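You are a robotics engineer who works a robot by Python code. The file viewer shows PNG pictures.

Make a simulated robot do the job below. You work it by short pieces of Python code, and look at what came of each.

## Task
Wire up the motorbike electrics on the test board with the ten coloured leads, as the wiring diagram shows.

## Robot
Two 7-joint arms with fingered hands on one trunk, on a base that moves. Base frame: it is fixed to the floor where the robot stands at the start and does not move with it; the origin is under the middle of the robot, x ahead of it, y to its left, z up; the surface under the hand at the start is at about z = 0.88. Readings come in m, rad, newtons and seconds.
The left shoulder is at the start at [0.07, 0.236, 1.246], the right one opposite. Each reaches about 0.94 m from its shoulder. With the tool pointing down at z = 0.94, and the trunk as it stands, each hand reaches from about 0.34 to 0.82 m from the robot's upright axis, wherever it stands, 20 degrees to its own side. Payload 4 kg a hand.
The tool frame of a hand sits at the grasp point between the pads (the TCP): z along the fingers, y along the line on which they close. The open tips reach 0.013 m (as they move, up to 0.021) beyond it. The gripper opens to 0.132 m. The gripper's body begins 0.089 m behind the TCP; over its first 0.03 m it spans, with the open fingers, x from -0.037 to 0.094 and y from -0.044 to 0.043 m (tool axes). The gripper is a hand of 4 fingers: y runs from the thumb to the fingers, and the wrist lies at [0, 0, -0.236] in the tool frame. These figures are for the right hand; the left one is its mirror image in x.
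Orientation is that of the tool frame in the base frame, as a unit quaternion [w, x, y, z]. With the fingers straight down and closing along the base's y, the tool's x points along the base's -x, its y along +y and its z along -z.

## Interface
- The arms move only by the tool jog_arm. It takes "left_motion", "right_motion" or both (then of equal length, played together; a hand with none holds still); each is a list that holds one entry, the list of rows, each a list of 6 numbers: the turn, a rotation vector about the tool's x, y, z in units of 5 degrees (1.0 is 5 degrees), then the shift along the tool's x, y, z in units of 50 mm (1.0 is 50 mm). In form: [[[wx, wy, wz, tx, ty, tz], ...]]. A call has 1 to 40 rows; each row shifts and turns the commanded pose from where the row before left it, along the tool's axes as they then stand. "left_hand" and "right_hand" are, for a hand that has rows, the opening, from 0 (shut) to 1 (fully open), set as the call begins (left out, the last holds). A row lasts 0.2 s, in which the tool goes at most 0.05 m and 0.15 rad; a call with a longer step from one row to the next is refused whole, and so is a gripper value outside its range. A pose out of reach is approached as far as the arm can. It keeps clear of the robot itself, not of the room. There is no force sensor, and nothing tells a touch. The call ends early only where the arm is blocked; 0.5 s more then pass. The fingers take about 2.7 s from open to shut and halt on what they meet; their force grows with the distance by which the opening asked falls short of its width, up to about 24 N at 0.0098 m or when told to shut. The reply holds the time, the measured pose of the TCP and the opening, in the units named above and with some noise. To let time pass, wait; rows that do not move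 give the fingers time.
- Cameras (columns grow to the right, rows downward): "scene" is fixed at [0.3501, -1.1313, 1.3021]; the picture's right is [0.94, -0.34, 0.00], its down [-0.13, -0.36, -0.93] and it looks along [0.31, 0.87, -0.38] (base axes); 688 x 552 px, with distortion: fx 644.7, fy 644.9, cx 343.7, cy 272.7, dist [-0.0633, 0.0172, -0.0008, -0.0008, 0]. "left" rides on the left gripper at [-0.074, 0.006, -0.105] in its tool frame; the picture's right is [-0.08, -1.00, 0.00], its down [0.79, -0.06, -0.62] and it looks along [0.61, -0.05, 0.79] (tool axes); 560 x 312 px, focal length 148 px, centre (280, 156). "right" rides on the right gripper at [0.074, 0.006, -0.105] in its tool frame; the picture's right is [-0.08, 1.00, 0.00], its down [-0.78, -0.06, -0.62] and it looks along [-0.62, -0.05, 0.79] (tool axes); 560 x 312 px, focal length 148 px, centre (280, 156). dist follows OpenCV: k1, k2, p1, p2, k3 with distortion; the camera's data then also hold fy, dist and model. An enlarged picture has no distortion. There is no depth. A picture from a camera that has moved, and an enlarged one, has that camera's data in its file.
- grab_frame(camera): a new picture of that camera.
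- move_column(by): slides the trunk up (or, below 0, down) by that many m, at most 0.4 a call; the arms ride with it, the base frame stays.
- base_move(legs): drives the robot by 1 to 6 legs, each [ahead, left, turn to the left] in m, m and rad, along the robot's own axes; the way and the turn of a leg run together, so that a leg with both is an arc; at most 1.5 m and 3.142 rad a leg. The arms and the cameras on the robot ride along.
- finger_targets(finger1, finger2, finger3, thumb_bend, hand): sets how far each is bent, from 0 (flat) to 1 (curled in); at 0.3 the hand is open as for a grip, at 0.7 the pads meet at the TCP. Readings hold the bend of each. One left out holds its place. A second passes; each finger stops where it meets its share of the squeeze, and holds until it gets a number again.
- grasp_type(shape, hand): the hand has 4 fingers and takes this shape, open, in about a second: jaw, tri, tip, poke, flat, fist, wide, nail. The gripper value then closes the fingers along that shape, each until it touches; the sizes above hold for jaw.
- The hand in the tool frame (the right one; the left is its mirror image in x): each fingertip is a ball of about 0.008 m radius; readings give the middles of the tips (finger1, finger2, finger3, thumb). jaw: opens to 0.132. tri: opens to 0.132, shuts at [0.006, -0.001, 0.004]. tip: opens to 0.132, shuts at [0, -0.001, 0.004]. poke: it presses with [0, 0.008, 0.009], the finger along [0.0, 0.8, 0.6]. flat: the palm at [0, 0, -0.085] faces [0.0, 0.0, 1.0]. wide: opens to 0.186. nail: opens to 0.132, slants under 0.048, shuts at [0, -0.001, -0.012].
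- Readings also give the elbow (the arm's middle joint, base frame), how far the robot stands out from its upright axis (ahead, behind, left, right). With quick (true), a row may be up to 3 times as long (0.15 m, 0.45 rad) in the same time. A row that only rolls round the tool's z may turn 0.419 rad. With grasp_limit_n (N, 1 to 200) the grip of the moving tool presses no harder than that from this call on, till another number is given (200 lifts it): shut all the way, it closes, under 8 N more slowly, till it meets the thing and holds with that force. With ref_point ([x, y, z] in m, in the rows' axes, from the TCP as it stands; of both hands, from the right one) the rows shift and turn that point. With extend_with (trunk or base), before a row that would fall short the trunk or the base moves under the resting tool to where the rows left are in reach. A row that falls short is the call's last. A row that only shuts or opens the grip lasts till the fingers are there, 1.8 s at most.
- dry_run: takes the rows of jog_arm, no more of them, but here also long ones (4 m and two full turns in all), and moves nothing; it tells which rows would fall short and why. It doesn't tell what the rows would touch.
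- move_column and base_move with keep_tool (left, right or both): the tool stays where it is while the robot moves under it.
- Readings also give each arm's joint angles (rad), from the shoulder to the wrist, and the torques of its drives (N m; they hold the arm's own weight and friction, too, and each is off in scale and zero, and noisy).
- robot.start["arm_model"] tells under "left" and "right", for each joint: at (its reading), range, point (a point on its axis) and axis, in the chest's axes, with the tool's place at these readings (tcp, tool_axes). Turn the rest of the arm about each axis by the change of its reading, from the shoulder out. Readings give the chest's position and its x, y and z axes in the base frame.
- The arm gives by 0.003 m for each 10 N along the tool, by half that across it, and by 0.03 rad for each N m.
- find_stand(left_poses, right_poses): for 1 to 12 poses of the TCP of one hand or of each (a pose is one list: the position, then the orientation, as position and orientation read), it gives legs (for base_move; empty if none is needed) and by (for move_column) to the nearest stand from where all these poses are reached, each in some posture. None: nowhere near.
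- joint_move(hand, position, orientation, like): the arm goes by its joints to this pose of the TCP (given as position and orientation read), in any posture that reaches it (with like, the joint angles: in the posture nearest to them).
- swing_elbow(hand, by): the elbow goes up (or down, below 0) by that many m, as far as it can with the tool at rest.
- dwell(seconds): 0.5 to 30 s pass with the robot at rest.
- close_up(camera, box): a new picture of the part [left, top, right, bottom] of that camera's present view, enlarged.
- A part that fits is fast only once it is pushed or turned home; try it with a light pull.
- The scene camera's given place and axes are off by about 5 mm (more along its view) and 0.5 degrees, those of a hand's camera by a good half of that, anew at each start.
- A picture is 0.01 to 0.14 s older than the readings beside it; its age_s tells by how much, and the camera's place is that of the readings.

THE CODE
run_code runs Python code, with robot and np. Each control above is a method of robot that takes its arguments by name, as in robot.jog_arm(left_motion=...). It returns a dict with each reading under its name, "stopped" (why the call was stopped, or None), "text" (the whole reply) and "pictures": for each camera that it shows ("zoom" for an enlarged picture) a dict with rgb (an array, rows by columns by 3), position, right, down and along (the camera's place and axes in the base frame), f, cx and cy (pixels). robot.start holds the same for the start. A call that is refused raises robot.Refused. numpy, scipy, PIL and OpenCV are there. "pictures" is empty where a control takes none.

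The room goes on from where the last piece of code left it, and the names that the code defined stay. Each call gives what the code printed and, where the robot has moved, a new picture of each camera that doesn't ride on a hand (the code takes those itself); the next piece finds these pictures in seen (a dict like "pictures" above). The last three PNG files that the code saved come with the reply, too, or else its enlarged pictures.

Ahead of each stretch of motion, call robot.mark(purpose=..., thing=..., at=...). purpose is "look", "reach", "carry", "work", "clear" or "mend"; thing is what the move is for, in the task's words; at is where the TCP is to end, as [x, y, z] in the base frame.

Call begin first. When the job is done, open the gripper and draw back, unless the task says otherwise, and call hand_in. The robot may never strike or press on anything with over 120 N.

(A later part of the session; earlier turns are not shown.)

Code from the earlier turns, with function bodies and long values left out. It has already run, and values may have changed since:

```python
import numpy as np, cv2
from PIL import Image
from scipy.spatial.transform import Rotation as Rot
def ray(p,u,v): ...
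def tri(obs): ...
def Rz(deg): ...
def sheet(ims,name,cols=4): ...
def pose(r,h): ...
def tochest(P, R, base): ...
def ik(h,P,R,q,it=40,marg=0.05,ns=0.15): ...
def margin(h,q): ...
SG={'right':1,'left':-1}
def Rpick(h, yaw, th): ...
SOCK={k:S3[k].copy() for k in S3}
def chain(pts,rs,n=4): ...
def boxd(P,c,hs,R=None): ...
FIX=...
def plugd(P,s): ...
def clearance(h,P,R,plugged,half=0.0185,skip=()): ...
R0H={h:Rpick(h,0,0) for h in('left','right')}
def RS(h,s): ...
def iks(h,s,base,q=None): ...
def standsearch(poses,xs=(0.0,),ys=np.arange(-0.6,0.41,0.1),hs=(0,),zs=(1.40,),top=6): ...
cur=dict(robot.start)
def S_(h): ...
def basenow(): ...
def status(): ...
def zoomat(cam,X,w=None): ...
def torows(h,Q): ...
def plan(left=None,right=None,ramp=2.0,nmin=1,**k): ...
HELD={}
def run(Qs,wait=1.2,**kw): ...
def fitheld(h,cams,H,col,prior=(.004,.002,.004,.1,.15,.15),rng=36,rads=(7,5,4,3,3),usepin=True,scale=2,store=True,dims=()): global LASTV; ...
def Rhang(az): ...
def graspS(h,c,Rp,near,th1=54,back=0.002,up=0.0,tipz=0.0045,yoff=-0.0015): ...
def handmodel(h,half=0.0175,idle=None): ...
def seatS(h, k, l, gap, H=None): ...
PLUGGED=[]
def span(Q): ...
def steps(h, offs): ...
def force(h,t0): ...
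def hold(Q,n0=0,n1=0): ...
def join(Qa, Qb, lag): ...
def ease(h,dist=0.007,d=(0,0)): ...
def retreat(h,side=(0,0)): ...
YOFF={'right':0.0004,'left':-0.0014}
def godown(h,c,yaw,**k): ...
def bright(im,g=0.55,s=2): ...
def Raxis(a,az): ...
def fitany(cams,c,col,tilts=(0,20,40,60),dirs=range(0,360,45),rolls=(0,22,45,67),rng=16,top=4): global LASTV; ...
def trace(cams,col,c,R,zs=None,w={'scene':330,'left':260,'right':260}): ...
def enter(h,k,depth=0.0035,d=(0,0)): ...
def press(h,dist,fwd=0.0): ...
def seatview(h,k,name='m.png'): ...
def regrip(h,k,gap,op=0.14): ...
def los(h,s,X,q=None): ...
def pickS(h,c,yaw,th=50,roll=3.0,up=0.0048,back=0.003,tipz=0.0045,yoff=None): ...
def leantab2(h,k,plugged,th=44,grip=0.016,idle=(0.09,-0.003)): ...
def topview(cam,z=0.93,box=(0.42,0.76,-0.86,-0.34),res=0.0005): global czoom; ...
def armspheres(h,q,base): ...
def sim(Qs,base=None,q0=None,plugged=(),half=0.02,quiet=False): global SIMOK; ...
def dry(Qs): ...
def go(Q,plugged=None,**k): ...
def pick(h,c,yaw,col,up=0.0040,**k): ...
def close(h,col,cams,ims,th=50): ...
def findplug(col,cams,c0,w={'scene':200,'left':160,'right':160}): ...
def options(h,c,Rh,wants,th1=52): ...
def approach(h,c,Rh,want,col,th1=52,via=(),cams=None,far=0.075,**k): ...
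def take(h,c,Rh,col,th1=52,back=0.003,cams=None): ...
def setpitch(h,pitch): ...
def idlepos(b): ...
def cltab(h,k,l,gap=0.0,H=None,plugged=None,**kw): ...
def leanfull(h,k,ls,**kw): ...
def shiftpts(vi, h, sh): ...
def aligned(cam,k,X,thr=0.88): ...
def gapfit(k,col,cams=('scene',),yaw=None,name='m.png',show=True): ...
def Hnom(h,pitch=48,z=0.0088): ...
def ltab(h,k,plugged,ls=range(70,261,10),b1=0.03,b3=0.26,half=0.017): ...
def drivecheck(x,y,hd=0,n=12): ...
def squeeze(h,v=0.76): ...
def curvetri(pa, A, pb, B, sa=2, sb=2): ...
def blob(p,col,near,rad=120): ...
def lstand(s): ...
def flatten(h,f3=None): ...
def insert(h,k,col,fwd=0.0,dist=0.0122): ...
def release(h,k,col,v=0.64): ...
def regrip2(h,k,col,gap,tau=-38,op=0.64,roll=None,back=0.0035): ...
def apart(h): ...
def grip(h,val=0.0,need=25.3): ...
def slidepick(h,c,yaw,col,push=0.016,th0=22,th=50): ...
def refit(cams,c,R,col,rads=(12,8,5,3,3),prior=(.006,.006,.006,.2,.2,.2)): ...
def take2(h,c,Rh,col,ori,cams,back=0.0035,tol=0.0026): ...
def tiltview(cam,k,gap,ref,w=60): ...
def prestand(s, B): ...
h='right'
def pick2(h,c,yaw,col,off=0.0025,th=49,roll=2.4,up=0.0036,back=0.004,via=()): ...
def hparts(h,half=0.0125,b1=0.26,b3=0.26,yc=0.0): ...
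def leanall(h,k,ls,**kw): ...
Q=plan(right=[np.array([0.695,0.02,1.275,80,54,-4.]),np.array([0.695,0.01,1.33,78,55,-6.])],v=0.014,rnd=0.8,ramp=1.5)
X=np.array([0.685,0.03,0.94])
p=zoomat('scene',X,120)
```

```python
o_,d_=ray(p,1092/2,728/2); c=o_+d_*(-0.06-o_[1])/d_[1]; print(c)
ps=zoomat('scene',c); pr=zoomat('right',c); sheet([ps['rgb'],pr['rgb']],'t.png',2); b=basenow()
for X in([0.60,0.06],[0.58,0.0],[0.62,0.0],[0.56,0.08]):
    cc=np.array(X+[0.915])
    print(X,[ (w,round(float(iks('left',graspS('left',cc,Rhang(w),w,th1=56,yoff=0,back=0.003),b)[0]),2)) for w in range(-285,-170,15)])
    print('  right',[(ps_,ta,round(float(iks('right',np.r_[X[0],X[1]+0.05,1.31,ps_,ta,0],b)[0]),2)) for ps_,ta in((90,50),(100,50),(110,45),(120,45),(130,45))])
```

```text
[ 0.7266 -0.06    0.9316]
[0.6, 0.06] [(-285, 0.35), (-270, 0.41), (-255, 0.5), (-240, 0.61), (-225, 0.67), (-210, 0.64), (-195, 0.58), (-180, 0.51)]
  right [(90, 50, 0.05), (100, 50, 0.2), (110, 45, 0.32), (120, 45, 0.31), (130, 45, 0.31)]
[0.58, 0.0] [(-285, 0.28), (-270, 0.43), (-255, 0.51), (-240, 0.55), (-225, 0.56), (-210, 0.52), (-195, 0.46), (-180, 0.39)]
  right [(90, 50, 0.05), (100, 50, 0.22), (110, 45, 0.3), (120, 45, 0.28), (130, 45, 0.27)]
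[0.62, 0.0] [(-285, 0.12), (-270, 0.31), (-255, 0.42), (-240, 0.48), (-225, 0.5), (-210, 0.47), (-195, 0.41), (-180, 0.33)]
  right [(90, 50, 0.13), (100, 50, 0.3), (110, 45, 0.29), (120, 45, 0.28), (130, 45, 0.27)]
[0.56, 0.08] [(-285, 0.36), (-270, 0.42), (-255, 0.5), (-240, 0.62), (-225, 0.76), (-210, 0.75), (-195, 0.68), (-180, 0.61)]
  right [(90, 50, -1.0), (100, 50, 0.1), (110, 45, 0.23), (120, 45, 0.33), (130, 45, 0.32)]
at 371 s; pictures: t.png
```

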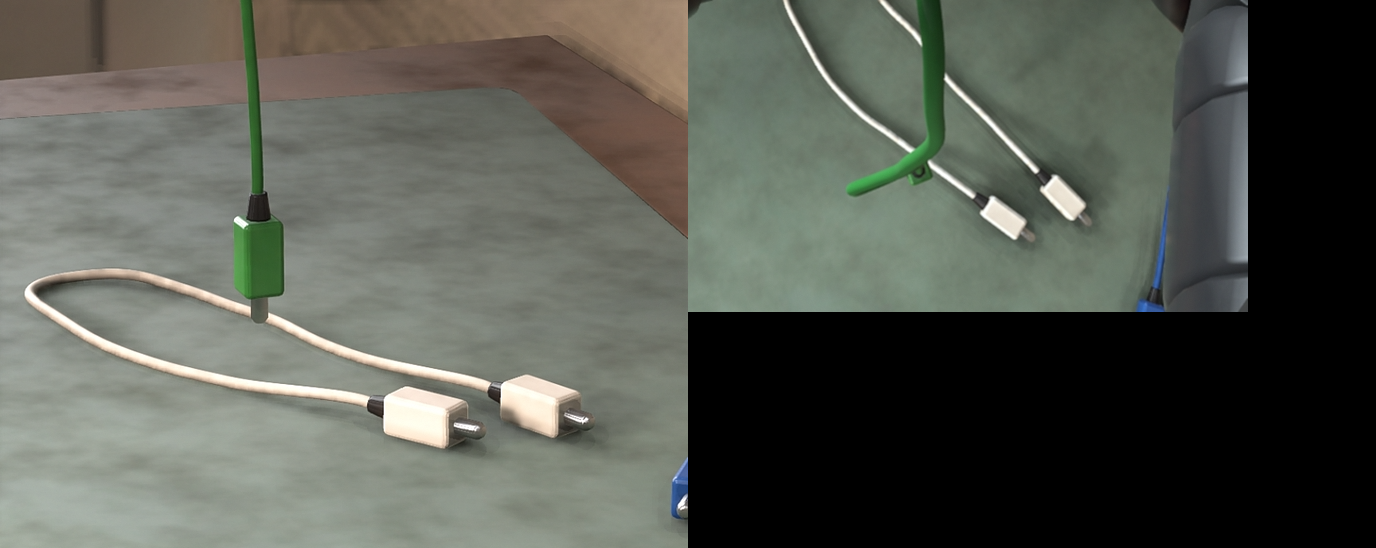

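```python
E=np.array([0.568,0.068,1.326,108,48,0.]); Q1=plan(right=[E],v=0.025,ramp=2.0)['right']; Q2=plan(right=[E-[0,0,0.0205,0,0,0]],start=E,v=0.008,ramp=1.5)['right']
Qr={'right':np.vstack([Q1,np.tile(E,(7,1)),Q2[1:]])}
Ql=plan(left=[np.array([0.53,0.24,1.06,-234,-36,0]),np.array([0.54,0.115,0.985,-235,-36,0])],rnd=1.0,v=0.026,ramp=2.5); print(len(Qr['right']),len(Ql['left']))
robot.mark(purpose='reach',thing='green lead, second plug',at=[0.605,0.01,0.92])
go(join(Ql,Qr,0),wait=0.6,left_hand=0.2)
X=np.array([0.605,0.01,0.913]); pl=zoomat('left',X); ps=zoomat('scene',X); sheet([pl['rgb'],ps['rgb']],'t.png',2)
```

```text
20 19
left rows 19 joint margin min 0.45 end 0.63 | hand 0.070 mat at 18 | arm 0.199 mat at 19 q [ 1.12  0.54 -1.65  1.88 -0.69 -0.42 -0.22]
right rows 19 joint margin min 0.01 end 0.28 | hand 0.042 shelf at 0 | arm 0.088 shelf at 0 q [ 1.56  1.09 -1.24  2.   -1.11  0.6   2.72]
arm-arm 0.165 at 19, end 0.165
dry ok
left at [   0.5397    0.1183    0.9834 -234.8822  -35.6965    0.0574] err mm [-0.3  3.3 -1.6] deg [0.12 0.3  0.06] settled [ 1.3  0.8 -1. ] open 0.0265 t 375.7
right at [  0.5685   0.0704   1.3066 108.0049  48.1294  -0.2826] err mm [0.5 2.4 1.1] deg [ 0.    0.13 -0.28] settled [ 0.4 -0.2 -0.7] open 0.0099 t 375.7
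at 376 s; pictures: scene, t.png
```

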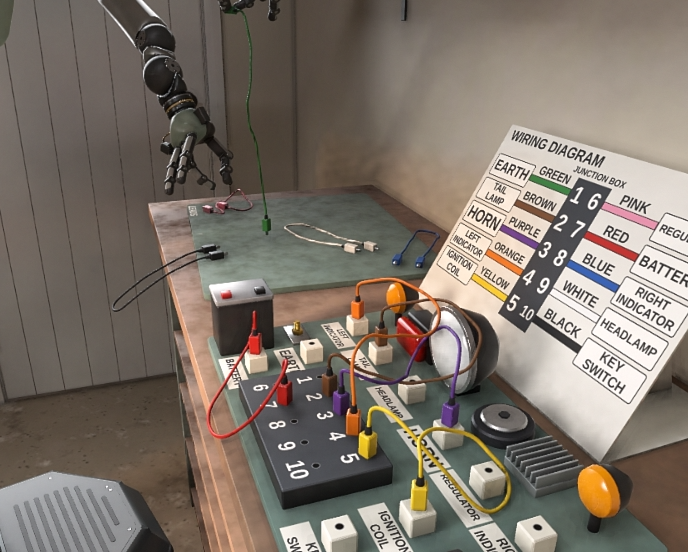

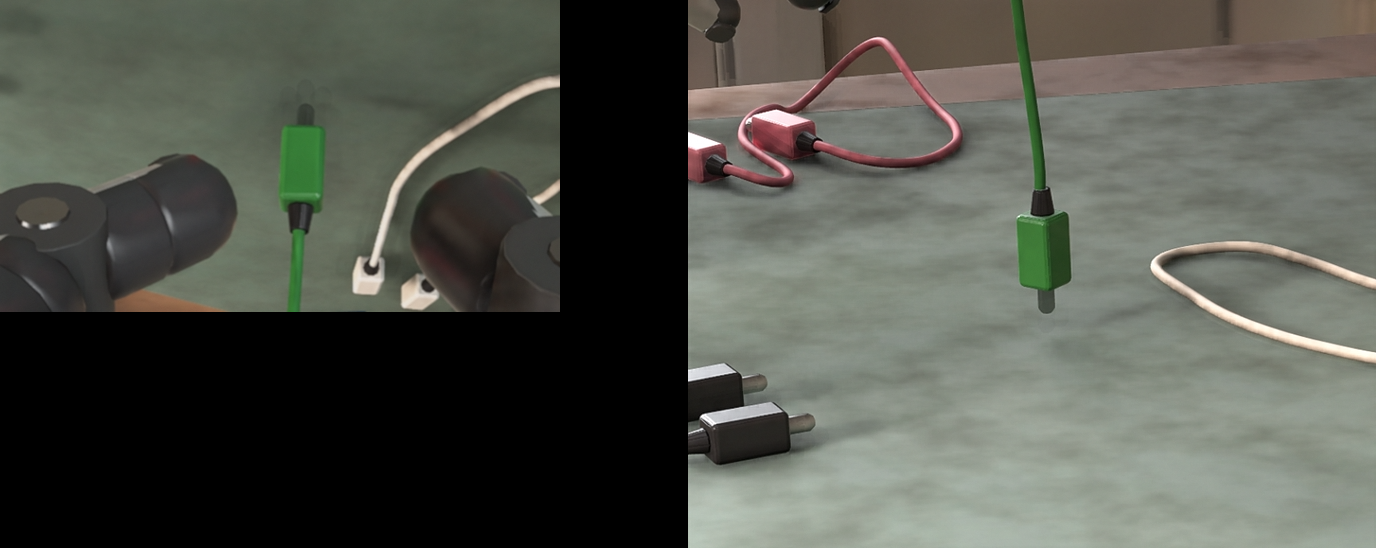

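```python
c=tri([(pl,303,168),(ps,1044-688,252)])[0]; print(c)
c,Rh,ims=fitany(('left','scene'),c,'green',tilts=(0,),rng=24); sheet(ims,'t.png',2)
c,Rh,ims=refit(('left','scene'),c,Rh,'green'); options('left',c,Rh,(-235,),th1=55)
```

```text
[0.6099 0.0159 0.9177]
[([-0.01, 0.01, -1.0], 0.54), ([-0.02, 0.01, -1.0], 0.43), ([-0.02, 0.01, -1.0], 0.48), ([-0.01, 0.02, -1.0], 0.57)]
green c [0.6038 0.0193 0.9187] axis [-0.0173  0.0128 -0.9998] tilt 1 to az 143 face az -57 tip z over mat 6.1 offs [[0.1, 0.0, 0.1]] e 0.43
green [0.6037 0.0194 0.9186] axis [-0.018  0.013 -1.   ] az -58 e 0.44
-235 [   0.602    0.021    0.925 -237.468  -33.842    0.57 ] (np.float64(0.021947945287913648), 'mat') 0.56
at 378 s; pictures: t.png
```

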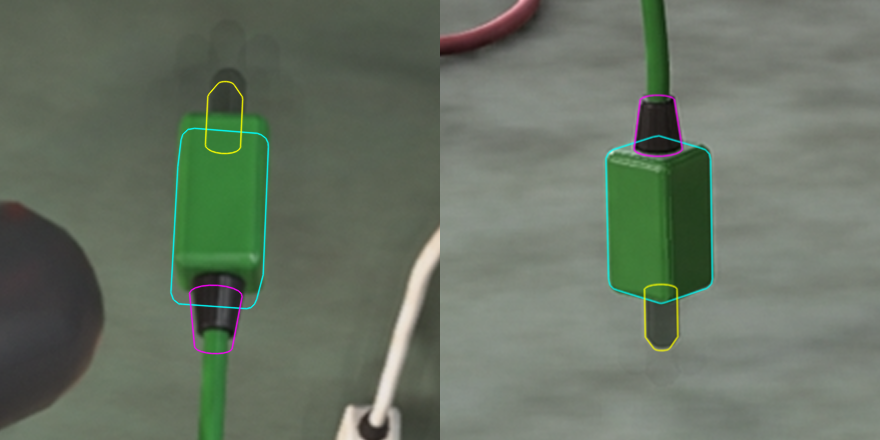

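```python
def approach2(h,c,Rh,ori,col,cams,far=0.07):
    g=np.r_[0.,0.,0.,np.array(ori,float)]; g[:3]=c-Rh[:,0]*0.0035-RS(h,g)@[0,YOFF[h],0.004]; u=Rz(ori[0])[:,0]
    robot.mark(purpose='reach',thing=col+' lead, second plug',at=[float(x) for x in g[:3]])
    pre=g.copy(); pre[:3]+=u*0.026+[0,0,0.008]; p2=g.copy(); p2[:3]+=u*far+[0,0,0.04]
    if go(plan(**{h:([p2] if far else [])+[pre]},rnd=1.0,v=0.03,ramp=2.5),wait=0.6):
        c,Rh,ims=refit(cams,c,Rh,col,rads=(16,12,8,5,3,3)); sheet(ims,'t.png',len(ims))
    return c,Rh
c,Rh=approach2('left',c,Rh,(-237.5,-35,0.5),'green',('left','scene'),far=0.06)
```

```text
left rows 6 joint margin min 0.55 end 0.63 | hand 0.030 mat at 6 | arm 0.149 mat at 6 q [ 1.17  0.23 -1.83  1.52 -0.55 -0.28 -0.22]
arm-arm 0.122 at 6, end 0.122
dry ok
left at [   0.5871    0.0424    0.9354 -237.7309  -35.4646    0.3721] err mm [-1.  -0.4  2. ] deg [-0.23 -0.46 -0.13] settled [ 0.9  1.9 -0.4] open 0.0265 t 379.6
green [0.6022 0.0219 0.9174] axis [-0.021  0.014 -1.   ] az -59 e 0.51
at 380 s; pictures: scene, t.png
```

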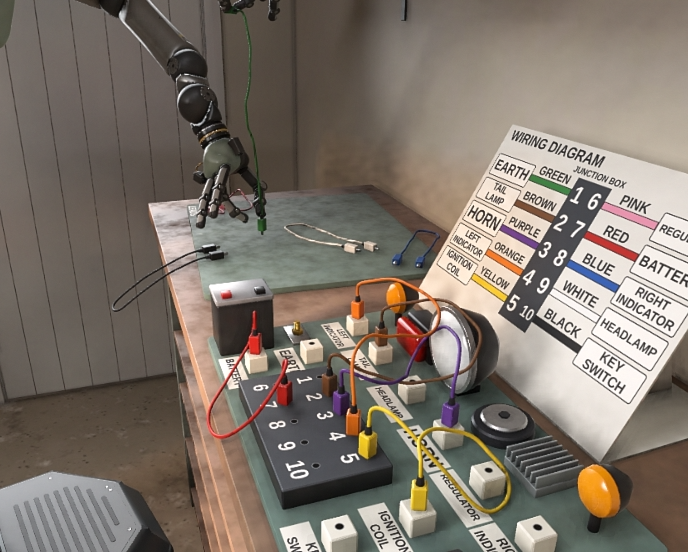

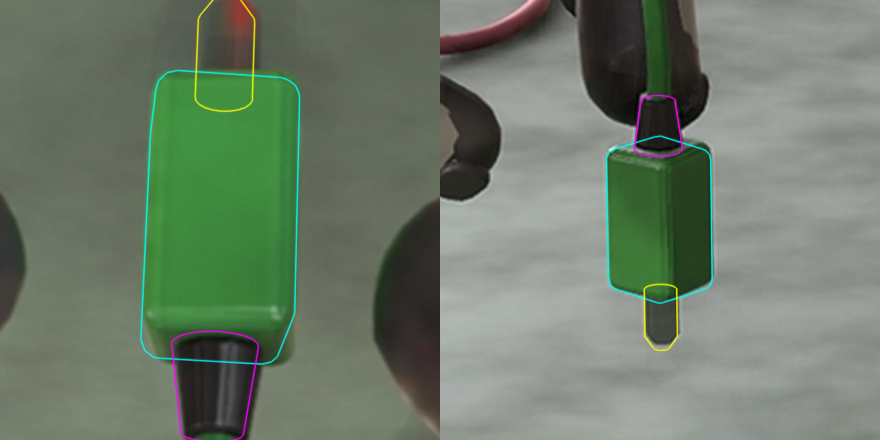

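```python
import types
names=[k for k,v in globals().items() if isinstance(v,types.FunctionType) and v.__module__ in (None,'__main__',globals().get('__name__'))]
print(len(names))
status()
```

```text
159
save (p, name, scale=1)
zoom (cam, box, name)
ray (p, u, v)
onz (p, u, v, z)
proj (p, X)
tri (obs)
native (p, u, v, full)
darkblob (img, u, v, rad, ratio=0.6)
czoom (cam, uv, w, full)
meta (p)
ortho (cam, full, x0, x1, y0, y1, z, res, w=140)
grid (im, x1, y1, res, step=0.05)
sph_dirs (n=60)
circ (x, r, n=20)
parts (D=None)
hull (p, X)
overlay (p, c, R, D=None, scale=1, crop=None)
feat (p, col)
samples (p, c, R, D, step=4, occ=None, usepin=True)
search (F, q, nn, rad, kind)
fitplug (views, c, R, col, rads=(12, 8, 5, 3, 3), prior=(0.01, 0.01, 0.01, 0.5, 0.5, 0.5), dims=(), offs=0.0004, occ=None, usepin=True, pts=())
Rz (deg)
zoomat (cam, X, w=None)
sheet (ims, name, cols=4)
coarse (p, c, R, col, rng=30, occ=None, score=False)
quatR (q)
Rquat (R)
pose (r, h)
intool (p, P, R)
onx (p, u, v, x)
rotvec (R)
tochest (P, R, base)
ik (h, P, R, q, it=40, marg=0.05, ns=0.15)
margin (h, q)
Rpick (h, yaw, th)
Rins (h, lean, th)
seeds (h)
bestik (h, P, R, base)
chain (pts, rs, n=4)
handmodel (h, half=0.0175, idle=None)
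boxd (P, c, hs, R=None)
plugd (P, s)
arch (a, b, L=0.38)
clearance (h, P, R, plugged, half=0.0185, skip=())
soft (h, P, R, leads, half=0.0185)
inspose (h, k, lean, th=42, grip=0.014)
table (order)
precompute (th=42)
stepcost (c, done, T)
plan_order (T, done0=())
RS (h, s)
toS (h, P, R, near)
qseed (h, psi, heading=0)
iks (h, s, base, q=None)
standsearch (poses, xs=(0.0,), ys=array([-0.6, -0.5, -0.4, -0.3, -0.2, -0.1, -0. ,  0.1,  0.2,  0.3,  0.4]), hs=(0,), zs=(1.4,), top=6)
pickS (h, c, yaw, th=50, roll=3.0, up=0.0048, back=0.003, tipz=0.0045, yoff=None)
insS (h, k, l, th=42)
upd (r)
S_ (h)
basenow ()
status ()
drive (x, y, hd=0, **k)
camR (p)
fix (p, cam, x=None)
grab (cam)
findhole (p, X, srch=0.006)
obs_sockets (cam, shot, keys=None, srch=0.008, thr=0.8, show=None)
bundle (verbose=True, shot=(0.0005, 0.0012))
makepath (h, ways, v=0.04, w=0.135, rnd=0.25, ramp=2.5, start=None)
profile (n, ramp)
sample (D, s, n, ramp)
torows (h, Q)
plan (left=None, right=None, ramp=2.0, nmin=1, **k)
armspheres (h, q, base)
sim (Qs, base=None, q0=None, plugged=(), half=0.02, quiet=False)
dry (Qs)
run (Qs, wait=1.2, **kw)
backoff (h, s, d, up=0)
fitlying (cams, c, yaw, col, zfree=False, rng=20, occ=<function occfingers at 0x7ff01f848ea0>, yaws=(0,), tilt=0.03)
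tips (h)
drawball (im, p, X, r, col=(0, 255, 0), scale=1)
occfingers (p, X)
setocc ()
shut (h, val=0.0, **k)
fitheld (h, cams, H, col, prior=(0.004, 0.002, 0.004, 0.1, 0.15, 0.15), rng=36, rads=(7, 5, 4, 3, 3), usepin=True, scale=2, store=True, dims=())
heldguess (h, th=48, up=0.003, back=0.002)
heldworld (h, H=None)
handzoom (h, w=93)
chroma (x)
settle (t=1.2)
obs_plugs (cam, shot, keys, rng=14)
addlm (cam, shot, keys)
ballres (C, cams)
Rhang (az)
fithang (cams, c, col, azs=range(0, 90, 15), R=None, rng=24, rads=(8, 6, 4, 3, 3))
graspS (h, c, Rp, near, th1=54, back=0.002, up=0.0, tipz=0.0045, yoff=-0.0015)
faces (Rp, want)
cabledist (h, Q, pts, half=0.022)
seatS (h, k, l, gap, H=None)
leantable (h, k, half=0.018)
span (Q)
tipof (h)
pinview (h, k, cams, scale=3, crop=540)
aligned (cam, k, X, thr=0.88)
measure (h, k, col, cams, rads=(10, 7, 5, 3, 3), prior=(0.002, 0.002, 0.002, 0.06, 0.06, 0.06), show=True, pts=())
rel (h, offs, **k)
steps (h, offs)
force (h, t0)
hold (Q, n0=0, n1=0)
join (Qa, Qb, lag)
enter (h, k, depth=0.0035, d=(0, 0))
press (h, dist, fwd=0.0)
ease (h, dist=0.007, d=(0, 0))
retreat (h, side=(0, 0))
godown (h, c, yaw, **k)
bright (im, g=0.55, s=2)
Raxis (a, az)
fitany (cams, c, col, tilts=(0, 20, 40, 60), dirs=range(0, 360, 45), rolls=(0, 22, 45, 67), rng=16, top=4)
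trace (cams, col, c, R, zs=None, w={'scene': 330, 'left': 260, 'right': 260})
take (h, c, Rh, col, th1=52, back=0.003, cams=None)
seatview (h, k, name='m.png')
regrip (h, k, gap, op=0.14)
los (h, s, X, q=None)
leantab2 (h, k, plugged, th=44, grip=0.016, idle=(0.09, -0.003))
topview (cam, z=0.93, box=(0.42, 0.76, -0.86, -0.34), res=0.0005)
go (Q, plugged=None, **k)
pick (h, c, yaw, col, up=0.004, **k)
close (h, col, cams, ims, th=50)
findplug (col, cams, c0, w={'scene': 200, 'left': 160, 'right': 160})
options (h, c, Rh, wants, th1=52)
approach (h, c, Rh, want, col, th1=52, via=(), cams=None, far=0.075, **k)
setpitch (h, pitch)
idlepos (b)
hparts (h, half=0.0125, b1=0.26, b3=0.26, yc=0.0)
cltab (h, k, l, gap=0.0, H=None, plugged=None, **kw)
leanfull (h, k, ls, **kw)
shiftpts (vi, h, sh)
gapfit (k, col, cams=('scene',), yaw=None, name='m.png', show=True)
Hnom (h, pitch=48, z=0.0088)
ltab (h, k, plugged, ls=range(70, 261, 10), b1=0.03, b3=0.26, half=0.017)
drivecheck (x, y, hd=0, n=12)
squeeze (h, v=0.76)
curvetri (pa, A, pb, B, sa=2, sb=2)
blob (p, col, near, rad=120)
lstand (s)
flatten (h, f3=None)
insert (h, k, col, fwd=0.0, dist=0.0122)
release (h, k, col, v=0.64)
regrip2 (h, k, col, gap, tau=-38, op=0.64, roll=None, back=0.0035)
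apart (h)
grip (h, val=0.0, need=25.3)
slidepick (h, c, yaw, col, push=0.016, th0=22, th=50)
refit (cams, c, R, col, rads=(12, 8, 5, 3, 3), prior=(0.006, 0.006, 0.006, 0.2, 0.2, 0.2))
tiltview (cam, k, gap, ref, w=60)
prestand (s, B)
pick2 (h, c, yaw, col, off=0.0025, th=49, roll=2.4, up=0.0036, back=0.004, via=())
leanall (h, k, ls, **kw)
approach2 (h, c, Rh, ori, col, cams, far=0.07)
t 379.6 base [0.0811, 0.0567, 0.279] chest [0.086, 0.0536, 1.4307]
left [   0.5871    0.0424    0.9354 -237.7309  -35.4646    0.3721] open 0.0265 q [ 1.32  0.19 -2.04  1.57 -0.42 -0.25 -0.07]
right [  0.5684   0.0704   1.3067 108.0351  48.1268  -0.3092] open 0.0099 q [ 1.56  1.09 -1.23  2.02 -1.1   0.59  2.74]
at 380 s; pictures: none, as the robot has not moved
```

```python
print(c,Rh[:,0])
c,Rh=take2('left',c,Rh,'green',(-238.5,-35,0.5),('left','scene'))
```

```text
[0.6022 0.0219 0.9174] [-0.0213  0.0136 -0.9997]
left rows 4 joint margin min 0.56 end 0.56 | hand 0.021 mat at 4 | arm 0.140 mat at 4 q [ 1.19  0.16 -1.87  1.43 -0.53 -0.23 -0.21]
arm-arm 0.110 at 4, end 0.110
dry ok
left at [   0.6021    0.0228    0.9225 -238.1393  -34.5756    0.5272] err mm [ 1.5 -0.8 -1.7] deg [0.36 0.42 0.03] settled [ 1.8 -0.5  0.1] open 0.0265 t 380.7
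green [0.6019 0.023  0.9176] axis [-0.026  0.009 -1.   ] az -59 e 0.43
plug off the aim, tool mm [-1.   0.6 -3. ]
NOT CLOSED
at 381 s; pictures: scene, t.png
```

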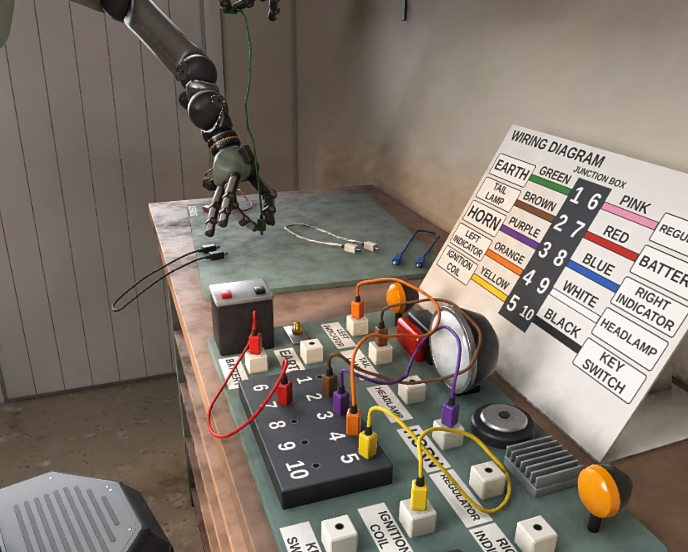

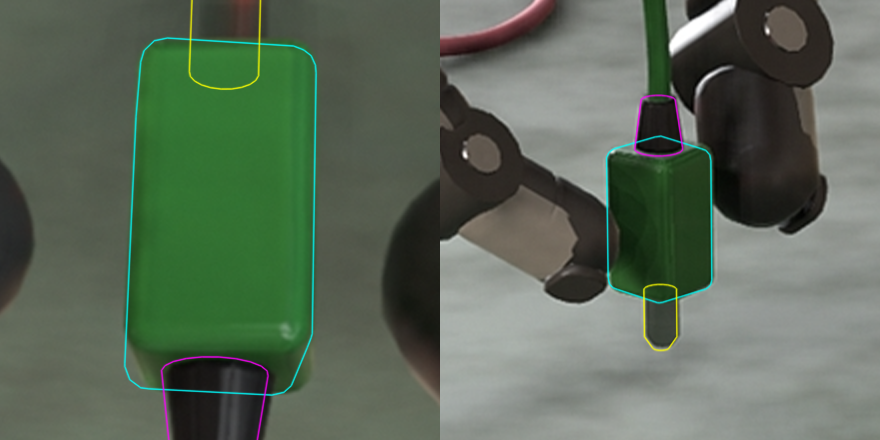

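```python
h='left'; P,R=pose(cur,h); d=R@np.array([-0.0008,0.0003,-0.0032])
run(steps(h,[d]),wait=0.4)
c2,R2,ims=refit(('left','scene'),c,Rh,'green'); P,R=pose(cur,h); err=R.T@(c2-R2[:,0]*0.0035-P)-[0,YOFF[h],0.004]; print((err*1000).round(1))
if np.abs(err[[0,2]]).max()<0.0022:
    grip(h,0.0); ims+=fitheld(h,('left','scene'),(R.T@(c2-P),R.T@R2),'green',rng=24)
sheet(ims,'t.png',len(ims))
```

```text
left at [   0.5999    0.0243    0.9256 -238.1428  -34.6613    0.3863] err mm [-0.7 -0.5  0.9] deg [-0.   -0.09 -0.14] settled [1.  0.5 0.5] open 0.0265 t 381.6
green [0.6011 0.0224 0.9177] axis [-0.024  0.012 -1.   ] az -60 e 0.47
[-0.6  0.4  0.9]
left open 0.0108 tips [[0.0003, 0.0103, 0.0033], [0.0002, -0.0147, 0.003]] t 383.0
left apart 25.0 [0.05, 0.69, 0.06, 0.66] t 383.0
green left c [0.6007 0.0238 0.9185] axis [-0.0253  0.0021 -0.9997] | in tool mm [-3.1 -1.5  5.8] pitch 54.5 side 0.8 offs [[0.5, -0.0, 0.2]] e 0.43 []
at 383 s; pictures: scene, t.png
```

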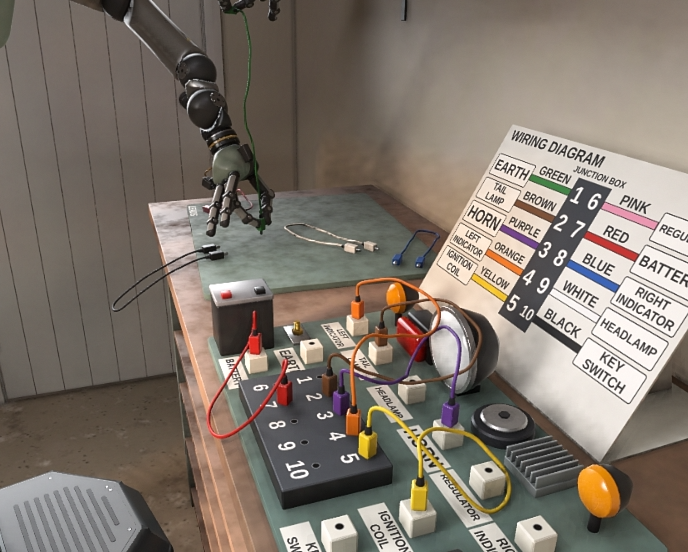

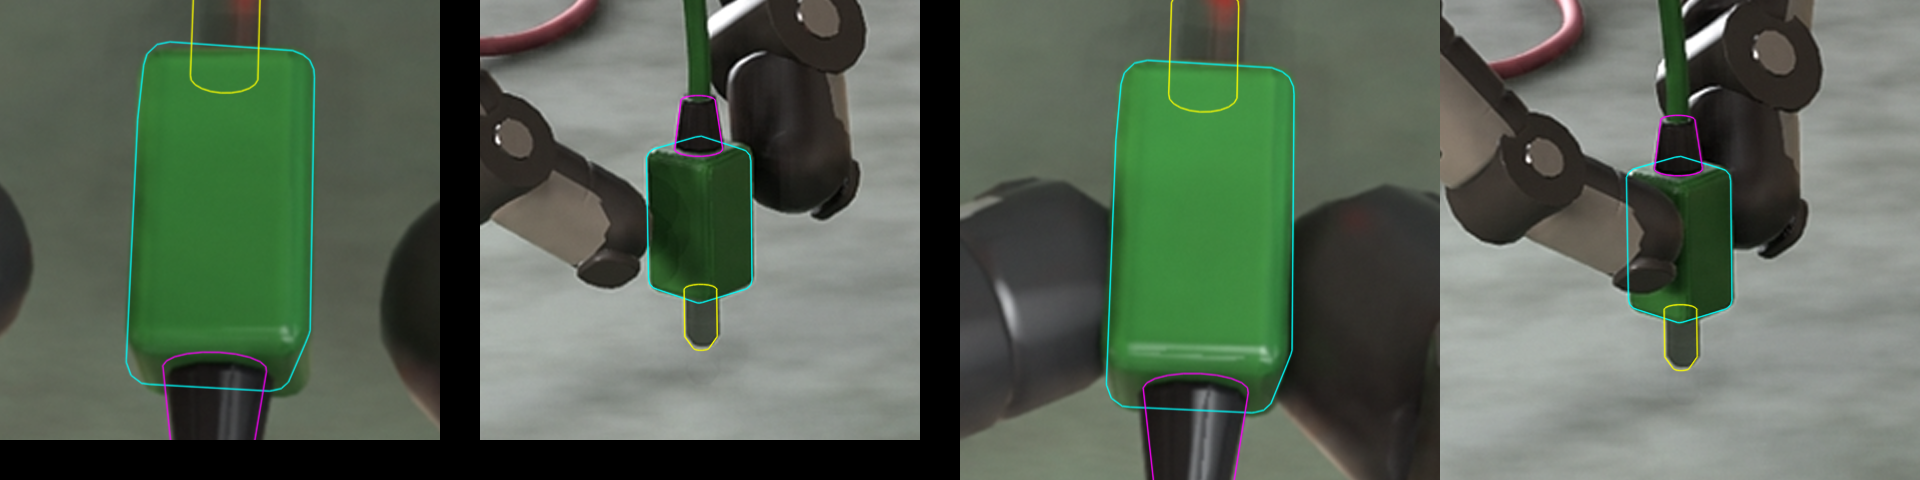

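```python
ims=fitheld('right',('right',),HELD['right'],'green',rng=24); sheet(ims,'t.png',1)
print(cur['right_bend'],cur['left_bend'])
leanall('right','1',range(80,150,8),b1=0.03,b3=0.06,half=0.0125,yc=0.004)
leanall('left','EARTH',range(170,260,8),b1=0.03,b3=0.06,half=0.0125)
print(FIX.keys())
```

```text
green right c [0.5723 0.0776 1.3001] axis [-0.395   0.9166 -0.0615] | in tool mm [-1.9  4.7  8.8] pitch 51.7 side -5.5 offs [] e 0.37 []
[0.27, 0.65, 0.26, 0.71] [0.05, 0.69, 0.06, 0.66]
r 1 80 f2 10p7 th 19p2 f1 13jb body 10p5
r 1 88 f2 9p7 th 17p2 f1 15jb body 10p5
r 1 96 f2 9p7 th 14p2 f1 16jb body 9p5
r 1 104 f2 11p7 th 10p2 f1 17jb
r 1 112 f2 15p7 th 6p2 f1 16jb
r 1 120 f2 19p7 th 1p2 f1 16jb f3 19pBAT
r 1 128 th -3p2 f3 8pBAT
r 1 136 th -8p2 f3 3pBAT
r 1 144 th -13p2 f1 9pBAT f3 6pBAT
l EARTH 170 f1 12pLIND body 16li
l EARTH 178 f1 19pLIND body 1li
l EARTH 186 f3 7bat body -3li
l EARTH 194 f3 -6bat body -3li
l EARTH 202 f1 18bat f3 -15bat body -1li
l EARTH 210 f2 20bat f1 4bat f3 -22bat body 3li
l EARTH 218 f2 16bat f1 -5bat f3 -29bat body 9li
l EARTH 226 f2 12bat f1 -12bat f3 -24bat
l EARTH 234 f2 7bat f1 -20bat f3 -16bat
l EARTH 242 f2 1bat f1 -30bat f3 -6bat
l EARTH 250 f2 -3bat f1 -32bat f3 3bat
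l EARTH 258 f2 -4bat f1 -27bat f3 12bat
dict_keys(['bench', 'board', 'jb', 'bat', 'stud', 'head', 'tail', 'li', 'ri', 'horn', 'reg', 'coil', 'key', 'diag', 'sEARTH', 'sTAIL', 'sHEAD', 'sLIND', 'sHORN', 'sCOIL', 'sREG', 'sRIND', 'sBAT', 'sKEY', 'mat', 'shelf', 'wall', 'scenecam'])
at 383 s; pictures: t.png
```

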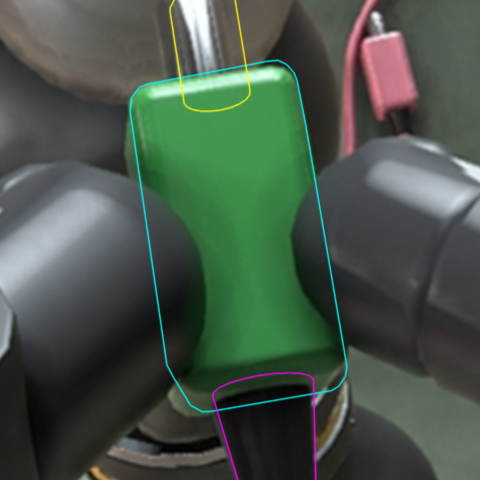

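```python
print(np.array(cur['left_fingertips']).round(4)); print(np.array(cur['right_fingertips']).round(4))
for b1,b3 in((0.03,0.06),(0.03,0.26),(0.26,0.26)):
    print(b1,b3); leanall('left','EARTH',range(140,240,8),b1=b1,b3=b3,half=0.0125)
print('right'); leanall('right','1',range(88,125,6),b1=0.27,b3=0.26,half=0.0125,yc=0.004)
for k in('li','bat','stud','head','tail','jb'): print(k,FIX[k])
print({k:v.round(4).tolist() for k,v in SOCK.items()})
```

```text
[[-0.0225  0.0986 -0.0087]
 [ 0.0003  0.0103  0.0033]
 [ 0.0226  0.0977 -0.0089]
 [ 0.0002 -0.0147  0.003 ]]
[[ 0.0231  0.0768  0.0045]
 [ 0.      0.017   0.0047]
 [-0.023   0.0786  0.0024]
 [-0.0002 -0.0065  0.0002]]
0.03 0.06
l EARTH 140 f1 -10pLIND body -11head
l EARTH 148 f1 -10pLIND body -9head
l EARTH 156 f1 -3pLIND body 3head
l EARTH 164 f1 5pLIND
l EARTH 172 f1 14pLIND body 12li
l EARTH 180 f3 18bat body -2li
l EARTH 188 f3 4bat body -3li
l EARTH 196 f3 -8bat body -2li
l EARTH 204 f1 14bat f3 -16bat body -1li
l EARTH 212 f2 19bat f1 1bat f3 -24bat body 3li
l EARTH 220 f2 15bat f1 -7bat f3 -29bat body 13li
l EARTH 228 f2 11bat f1 -14bat f3 -22bat
l EARTH 236 f2 6bat f1 -22bat f3 -13bat
0.03 0.26
l EARTH 140 f1 -10pLIND body -11head
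l EARTH 148 f1 -10pLIND body -9head
l EARTH 156 f1 -3pLIND body 3head
l EARTH 164 f1 5pLIND
l EARTH 172 f1 14pLIND body 12li
l EARTH 180 f3 10bat body -2li
l EARTH 188 f3 -1bat body -3li
l EARTH 196 f3 -12bat body -2li
l EARTH 204 f1 14bat f3 -21bat body -1li
l EARTH 212 f2 19bat f1 1bat f3 -22bat body 3li
l EARTH 220 f2 15bat f1 -7bat f3 -16bat body 13li
l EARTH 228 f2 11bat f1 -14bat f3 -10bat
l EARTH 236 f2 6bat f1 -22bat f3 -5bat
0.26 0.26
l EARTH 140 f1 -3sLIND body -11head
l EARTH 148 f1 -1pLIND body -9head
l EARTH 156 f1 2pLIND body 3head
l EARTH 164 f1 6pLIND
l EARTH 172 f1 12pLIND body 12li
l EARTH 180 f1 10stud f3 10bat body -2li
l EARTH 188 f1 5stud f3 -1bat body -3li
l EARTH 196 f1 4stud f3 -12bat body -2li
l EARTH 204 f1 4stud f3 -21bat body -1li
l EARTH 212 f2 19bat f1 2bat f3 -22bat body 3li
l EARTH 220 f2 15bat f1 -8bat f3 -16bat body 13li
l EARTH 228 f2 11bat f1 -18bat f3 -10bat
l EARTH 236 f2 6bat f1 -23bat f3 -5bat
right
r 1 88 f2 9p7 th 17p2 f1 -3p7 body 10p5
r 1 94 f2 9p7 th 15p2 f1 -1jb body 8p5
r 1 100 f2 10p7 th 12p2 f1 -1jb body 14p5
r 1 106 f2 12p7 th 9p2 f1 -1jb
r 1 112 f2 15p7 th 6p2 f1 -1jb
r 1 118 f2 18p7 th 3p2 f1 -1jb f3 16pBAT
r 1 124 th -1p2 f1 1jb f3 12pBAT
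li (array([ 0.696 , -0.4075,  0.884 ]), array([0.024 , 0.0225, 0.084 ]), None)
bat (array([ 0.4815, -0.3875,  0.8875]), array([0.0345, 0.0245, 0.0875]), None)
stud (array([ 0.552, -0.392,  0.86 ]), array([0.005, 0.005, 0.06 ]), None)
head (array([ 0.7035, -0.577 ,  0.8985]), array([0.0315, 0.05  , 0.0985]), None)
tail (array([ 0.695 , -0.4865,  0.8685]), array([0.025 , 0.0285, 0.0685]), None)
jb (array([ 0.503 , -0.606 ,  0.8585]), array([0.052 , 0.094 , 0.0585]), None)
{'1': [0.5395, -0.5336, 0.9172], '2': [0.5396, -0.5696, 0.9172], '3': [0.5396, -0.6056, 0.9172], '4': [0.5397, -0.6416, 0.9172], '5': [0.5397, -0.6776, 0.9172], '6': [0.4895, -0.5337, 0.9172], '7': [0.4896, -0.5697, 0.9172], '8': [0.4896, -0.6057, 0.9172], '9': [0.4897, -0.6417, 0.9172], '10': [0.4898, -0.6777, 0.9172], 'EARTH': [0.5544, -0.4555, 0.9172], 'TAIL': [0.6344, -0.4854, 0.9172], 'HEAD': [0.6346, -0.5755, 0.9172], 'LIND': [0.6344, -0.4054, 0.9172], 'HORN': [0.6347, -0.6605, 0.9172], 'COIL': [0.5549, -0.7556, 0.9172], 'REG': [0.6348, -0.7355, 0.9172], 'RIND': [0.6349, -0.8105, 0.9172], 'BAT': [0.4844, -0.4556, 0.9172], 'KEY': [0.4849, -0.7557, 0.9172]}
at 383 s; pictures: none, as the robot has not moved
```

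```python
print(HELD['left'][1].round(3)); print(HELD['right'][1].round(3))
print(seatS('left','EARTH',219,0), seatS('right','1',108,0))
print(R0H, SG, YOFF)
print(Rpick('left',0,50).T.round(3))
```

```text
[[-0.58   0.001  0.815]
 [ 0.013 -1.     0.011]
 [ 0.814  0.018  0.58 ]]
[[ 0.617 -0.116  0.778]
 [-0.096 -0.993 -0.072]
 [ 0.781 -0.031 -0.624]]
[   0.554    -0.4538    0.9354 -320.8945  -35.4577   -0.9491] [  0.5418  -0.542    0.9342 243.4869 -38.1304  -7.0453]
{'left': array([[-1., -0.,  0.],
       [-0.,  1.,  0.],
       [-0.,  0., -1.]]), 'right': array([[ 1.,  0.,  0.],
       [ 0., -1.,  0.],
       [ 0.,  0., -1.]])} {'right': 1, 'left': -1} {'right': 0.0004, 'left': -0.0006}
[[-0.643 -0.    -0.766]
 [-0.     1.     0.   ]
 [ 0.766  0.    -0.643]]
at 383 s; pictures: none, as the robot has not moved
```

```python
def normheld(h):
    ct,Rp=HELD[h]; ref=Rpick(h,0,50).T
    HELD[h]=(ct,max([Rp@Rot.from_euler('x',90*i,degrees=True).as_matrix() for i in range(4)],key=lambda R:R[:,2]@ref[:,2]))
normheld('left'); normheld('right')
print(seatS('left','EARTH',219,0))
for b1,b3 in((0.03,0.06),(0.03,0.26)):
    print(b1,b3); leanall('left','EARTH',range(140,260,8),b1=b1,b3=b3,half=0.0125)
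```

```text
[   0.5547   -0.4572    0.9354 -140.8945  -35.4577   -0.9491]
0.03 0.06
l EARTH 140 f2 19pBAT f1 4jb f3 17p7 body -10bat
l EARTH 148 th 15bat f1 4jb f3 19p7 body -10bat
l EARTH 156 th 9bat f1 4jb f3 10p2 body -8bat
l EARTH 164 th 5bat f1 4jb f3 2p2 body 0bat
l EARTH 172 th -1bat f1 4jb f3 8p2 body 16bat
l EARTH 180 th -3bat f1 -2p2 f3 19p2
l EARTH 188 th -2bat f1 -7p2
l EARTH 196 th 0bat f1 -1p2
l EARTH 204 th 5bat f1 7p2
l EARTH 212 th 11bat f1 16p2
l EARTH 220 th 15bat f1 20sHEAD
l EARTH 228 th 14pBAT f1 18sHEAD f3 15pTAIL body 13p7
l EARTH 236 th 13pBAT f3 6pTAIL body 15p7
l EARTH 244 th 14pBAT f3 2pTAIL body 14p7
l EARTH 252 th 15pBAT f1 10sTAIL f3 6pTAIL body 12p2
0.03 0.26
l EARTH 140 f2 19pBAT f1 4jb f3 20jb body -10bat
l EARTH 148 th 15bat f1 4jb f3 20jb body -10bat
l EARTH 156 th 9bat f1 4jb f3 17p2 body -8bat
l EARTH 164 th 5bat f1 4jb f3 18p2 body 0bat
l EARTH 172 th -1bat f1 4jb body 16bat
l EARTH 180 th -3bat f1 -2p2
l EARTH 188 th -2bat f1 -7p2
l EARTH 196 th 0bat f1 -1p2
l EARTH 204 th 5bat f1 7p2
l EARTH 212 th 11bat f1 16p2 f3 17pTAIL
l EARTH 220 th 15bat f1 20sHEAD f3 6pTAIL
l EARTH 228 th 14pBAT f1 18sHEAD f3 -4pTAIL body 13p7
l EARTH 236 th 13pBAT f3 -8pTAIL body 15p7
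l EARTH 244 th 14pBAT f3 -2pTAIL body 14p7
l EARTH 252 th 15pBAT f1 10sTAIL f3 7pTAIL body 12p2
at 383 s; pictures: none, as the robot has not moved
```

```python
leanall('left','EARTH',range(204,250,6),b1=0.03,b3=0.06,half=0.0125,plugged=PLUGGED+['1'])
leanall('right','1',range(94,120,6),b1=0.03,b3=0.26,half=0.0125,yc=0.004,plugged=PLUGGED+['EARTH'])
gL=seatS('left','EARTH',220,0); gR=seatS('right','1',104,0); print(gL,gR)
o=standsearch([('left',gL),('right',gR)],xs=(0.0,0.08),ys=np.arange(-0.6,-0.19,0.1),hs=(0,-15,-30),zs=(1.43,),top=10)
```

```text
l EARTH 204 th 5bat f1 3p1
l EARTH 210 th 9bat f1 6p1
l EARTH 216 th 13bat f1 11p1
l EARTH 222 th 16bat f1 15p1 body 18p7
l EARTH 228 th 14pBAT f1 18sHEAD f3 15pTAIL body 13p7
l EARTH 234 th 13pBAT f3 8pTAIL body 14p7
l EARTH 240 th 13pBAT f3 3pTAIL body 13p7
l EARTH 246 th 14pBAT f1 18sTAIL f3 3pTAIL body 15p7
r 1 94 f2 9p7 th 15p2 f1 16jb body 8p5
r 1 100 f2 10p7 th 12p2 f1 16jb body 14p5
r 1 106 f2 12p7 th 9p2 f1 17jb
r 1 112 f2 15p7 th 6p2 f1 16jb
r 1 118 f2 18p7 th 3p2 f1 15jb f3 16pBAT
[   0.5548   -0.4572    0.9354 -139.8945  -35.4577   -0.9491] [  0.5424  -0.5418   0.9342 247.4869 -38.1304  -7.0453]
(0.32, 0.0, np.float64(-0.6), 0, 1.43, [0.32, 0.63])
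(0.27, 0.0, np.float64(-0.5), 0, 1.43, [0.27, 0.63])
(0.24, 0.0, np.float64(-0.4), 0, 1.43, [0.24, 0.62])
(0.2, 0.08, np.float64(-0.6), 0, 1.43, [0.2, 0.68])
(0.2, 0.0, np.float64(-0.3), -15, 1.43, [0.2, 0.44])
(0.18, 0.0, np.float64(-0.2), -30, 1.43, [0.18, 0.23])
(0.17, 0.08, np.float64(-0.6), -15, 1.43, [0.17, 0.56])
(0.17, 0.0, np.float64(-0.5), -15, 1.43, [0.17, 0.5])
(0.15, 0.0, np.float64(-0.4), -15, 1.43, [0.15, 0.47])
(0.13, 0.08, np.float64(-0.4), 0, 1.43, [0.13, 0.72])
at 383 s; pictures: none, as the robot has not moved
```

```python
B=(0.0,-0.42,0)
cR=np.r_[0.545,-0.535,1.16,247,-38,-7]; cL=np.r_[0.60,-0.31,1.16,-150,-35,0]
pR=prestand(cR,B); pL=prestand(cL,B); print(pR,pL)
sL=S_('left'); sR=S_('right')
w1=sL+np.r_[0.0,0.05,0.08,5,0,0]
Q=plan(left=[w1,pL],right=[pR],v=0.04,rnd=1.0,ramp=2.5); span(Q); sim(Q,plugged=PLUGGED); dry(Q)
for h,s in(('left',gL),('right',gR),('left',cL),('right',cR)): print(h,iks(h,s,(B[0],B[1],0,1.43)))
```

```text
[  0.6419   0.0897   1.16   262.6526 -38.      -7.    ] [   0.6342    0.3212    1.16   -134.3474  -35.        0.    ]
span [0.37 0.36 0.34 0.32 0.29 0.27 0.25 0.23 0.22 0.21 0.2  0.19 0.19 0.18 0.17 0.17 0.17 0.17 0.17 0.17 0.18 0.19 0.2  0.21 0.22 0.22 0.23]
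left rows 26 joint margin min 0.05 end 0.09 | hand 0.021 mat at 0 | arm 0.142 mat at 0 q [ 1.94  0.17 -2.07  1.76 -1.38 -0.25  2.09]
right rows 26 joint margin min 0.10 end 0.63 | hand 0.055 shelf at 6 | arm 0.053 shelf at 7 q [ 1.72  0.93 -1.86  1.88 -0.76  0.29 -0.17]
arm-arm 0.016 at 15, end 0.084
dry ok
left (np.float64(0.28793248090455664), array([ 0.6671, -0.1135, -1.0409,  1.1411, -0.7915, -1.7142,  0.8631]))
right (np.float64(0.6233504119280076), array([ 0.8734,  0.7827, -1.2808,  1.4842, -0.8427,  0.0697, -0.744 ]))
left (np.float64(0.16976287135106305), array([ 2.0058,  0.1307, -2.155 ,  1.7748, -1.2963, -0.1974,  2.1152]))
right (np.float64(0.37607131782278014), array([ 1.3086,  0.9249, -1.2803,  1.8402, -1.09  ,  0.1792, -0.2946]))
at 383 s; pictures: scene
```

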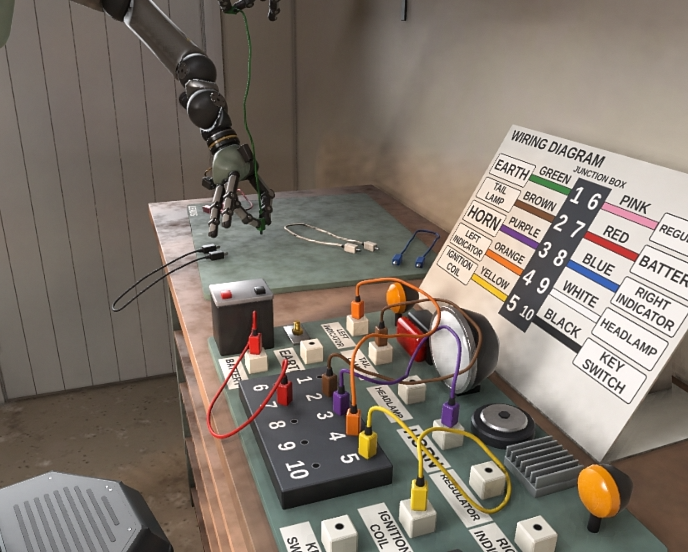

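```python
print([j['range'] for j in robot.start['arm_model']['left']['joints']] if 'joints' in robot.start['arm_model']['left'] else robot.start['arm_model']['left'])
def follow(h,q,ways,base,n=10):
    ms=[]
    for a,b in zip(ways[:-1],ways[1:]):
        for t in np.linspace(0,1,n+1)[1:]:
            s=a+(b-a)*t; q,e=ik(h,*tochest(s[:3],RS(h,s),base),q,it=14,marg=0.01,ns=0.1); ms.append(margin(h,q) if e<2e-3 else -e)
    return q,min(ms),ms[-1]
q0=np.array(cur['left_joint angles'])
for B in((0.0,-0.42,0),(0.0,-0.5,0),(-0.05,-0.45,0),(0.0,-0.58,0),(-0.05,-0.55,0)):
  for cL in(np.r_[0.60,-0.31,1.15,-150,-35,0],np.r_[0.62,-0.31,1.15,-175,-35,0]):
    pL=prestand(cL,B); q1,m1,e1=follow('left',q0,[sL,w1,pL],basenow())
    q2,m2,e2=follow('left',q1,[cL,gL+[0,0,0.06,0,0,0],gL],(B[0],B[1],0,1.43))
    print(B,cL[3],'carry %.2f %.2f'%(m1,e1),'seat %.2f %.2f'%(m2,e2),q2.round(2))
```

```text
{'at': [2.6536, 0.57648, -2.32757, 1.70536, -1.46206, 0.82764, -2.315], 'range': [[-1.15192, 2.96706], [-0.40143, 2.56563], [-2.56563, 2.56563], [0.03491, 2.51327], [-1.46608, 1.46608], [-2.00713, 2.00713], [-3.00197, 3.00197]], 'point': [[0.0656, 0.1618, 0.0006], [0.0656, 0.235, 0.0006], [0.1063, 0.2918, 0.0779], [0.2261, 0.4051, 0.2593], [0.4469, 0.2298, 0.2632], [0.4897, 0.269, 0.2103], [0.49, 0.269, 0.1553]], 'axis': [[0.0, -1.0, -0.0004], [-0.8849, -0.0002, 0.4658], [-0.3905, -0.5448, -0.7421], [0.4691, 0.5759, -0.6696], [-0.4933, -0.4581, -0.7395], [-0.6774, 0.7356, -0.0039], [-0.0061, -0.0004, 1.0]], 'slides': [False, False, False, False, False, False, False], 'tcp': [0.4912, 0.2691, -0.026], 'tool_axes': [[-1.0, 0.0001, -0.0061], [0.0001, 1.0, 0.0004], [0.0061, 0.0004, -1.0]]}
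(0.0, -0.42, 0) -150.0 carry 0.03 0.03 seat 0.01 0.02 [ 1.25 -0.36 -1.99  0.86 -1.44 -0.59  2.07]
(0.0, -0.42, 0) -175.0 carry 0.05 0.05 seat 0.01 0.02 [ 1.25 -0.36 -1.99  0.86 -1.44 -0.59  2.07]
(0.0, -0.5, 0) -150.0 carry 0.03 0.03 seat 0.05 0.06 [ 1.36 -0.15 -2.11  1.22 -1.4  -0.53  2.23]
(0.0, -0.5, 0) -175.0 carry 0.11 0.11 seat 0.01 0.06 [ 1.36 -0.15 -2.1   1.22 -1.41 -0.54  2.23]
(-0.05, -0.45, 0) -150.0 carry 0.02 0.02 seat 0.05 0.11 [ 1.22 -0.28 -1.87  0.75 -1.36 -0.69  1.83]
(-0.05, -0.45, 0) -175.0 carry 0.13 0.13 seat 0.01 0.10 [ 1.2  -0.27 -1.83  0.74 -1.36 -0.73  1.81]
(0.0, -0.58, 0) -150.0 carry 0.02 0.02 seat 0.04 0.10 [ 1.41  0.06 -2.13  1.44 -1.36 -0.6   2.24]
(0.0, -0.58, 0) -175.0 carry 0.21 0.21 seat 0.02 0.10 [ 1.4   0.07 -2.13  1.44 -1.36 -0.6   2.23]
(-0.05, -0.55, 0) -150.0 carry 0.02 0.02 seat 0.04 0.13 [ 1.33 -0.   -2.    1.16 -1.34 -0.62  1.99]
(-0.05, -0.55, 0) -175.0 carry 0.23 0.23 seat 0.01 0.12 [ 1.32  0.01 -1.98  1.16 -1.34 -0.64  1.98]
at 383 s; pictures: none, as the robot has not moved
```

```python
for B in((0.0,-0.42,0),(0.0,-0.5,0),(-0.04,-0.5,0),(0.0,-0.58,0)):
    cL=np.r_[0.61,-0.31,1.15,-170,-35,0]
    Wl=[w1,prestand(cL,B),prestand(gL+[0,0,0.06,0,0,0],B),prestand(gL-[0,0,0.008,0,0,0],B)]
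    Wr=[prestand(cR,B)+[0,-0.15,0.05,0,0,0]]
    Q=plan(left=Wl,right=Wr,v=0.045,w=0.14,rnd=0,ramp=1); print(B,len(Q['left']))
    Q={h:Q[h][np.unique(np.r_[0:len(Q[h]):2,len(Q[h])-1])] for h in Q}
    r=robot.dry_run(**{h+'_motion':[torows(h,Q[h])] for h in Q}); print(r['text'][:400])
```

```text
(0.0, -0.42, 0) 25
left hand would fall short: row 11, 12 (row 11: the arm would meet the other arm; short by 0.016 m and 0.035 rad; another posture of the arm reaches the last pose; with extend_with the robot looks for a place from which the rows are in reach)
left fingertips at the last pose, as now bent (base frame): [[0.697, 0.097, 0.918], [0.64, 0.164, 0.924], [0.718, 0.128, 0.944], [0.62, 0.177, 0.925]]
right 
(0.0, -0.5, 0) 25
left hand would fall short: row 11, 12 (row 11: the arm would meet the other arm; short by 0.007 m and 0.017 rad; another posture of the arm reaches the last pose; with extend_with the robot looks for a place from which the rows are in reach)
left fingertips at the last pose, as now bent (base frame): [[0.675, 0.175, 0.917], [0.619, 0.241, 0.924], [0.697, 0.205, 0.944], [0.599, 0.254, 0.925]]
righ
(-0.04, -0.5, 0) 25
left hand would fall short: row 11, 12 (row 11: the arm would meet the other arm; short by 0.004 m and 0.017 rad; another posture of the arm reaches the last pose; with extend_with the robot looks for a place from which the rows are in reach)
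left fingertips at the last pose, as now bent (base frame): [[0.714, 0.185, 0.917], [0.658, 0.252, 0.924], [0.735, 0.216, 0.944], [0.638, 0.265, 0.925]]
righ
(0.0, -0.58, 0) 25
left hand would fall short: row 12 (row 12: the arm would meet the other arm; short by 0.049 m and 0.0 rad; another posture of the arm reaches the last pose; with extend_with the robot looks for a place from which the rows are in reach)
left fingertips at the last pose, as now bent (base frame): [[0.654, 0.252, 0.917], [0.598, 0.318, 0.924], [0.676, 0.283, 0.944], [0.578, 0.331, 0.925]]
right fing
at 383 s; pictures: scene
```

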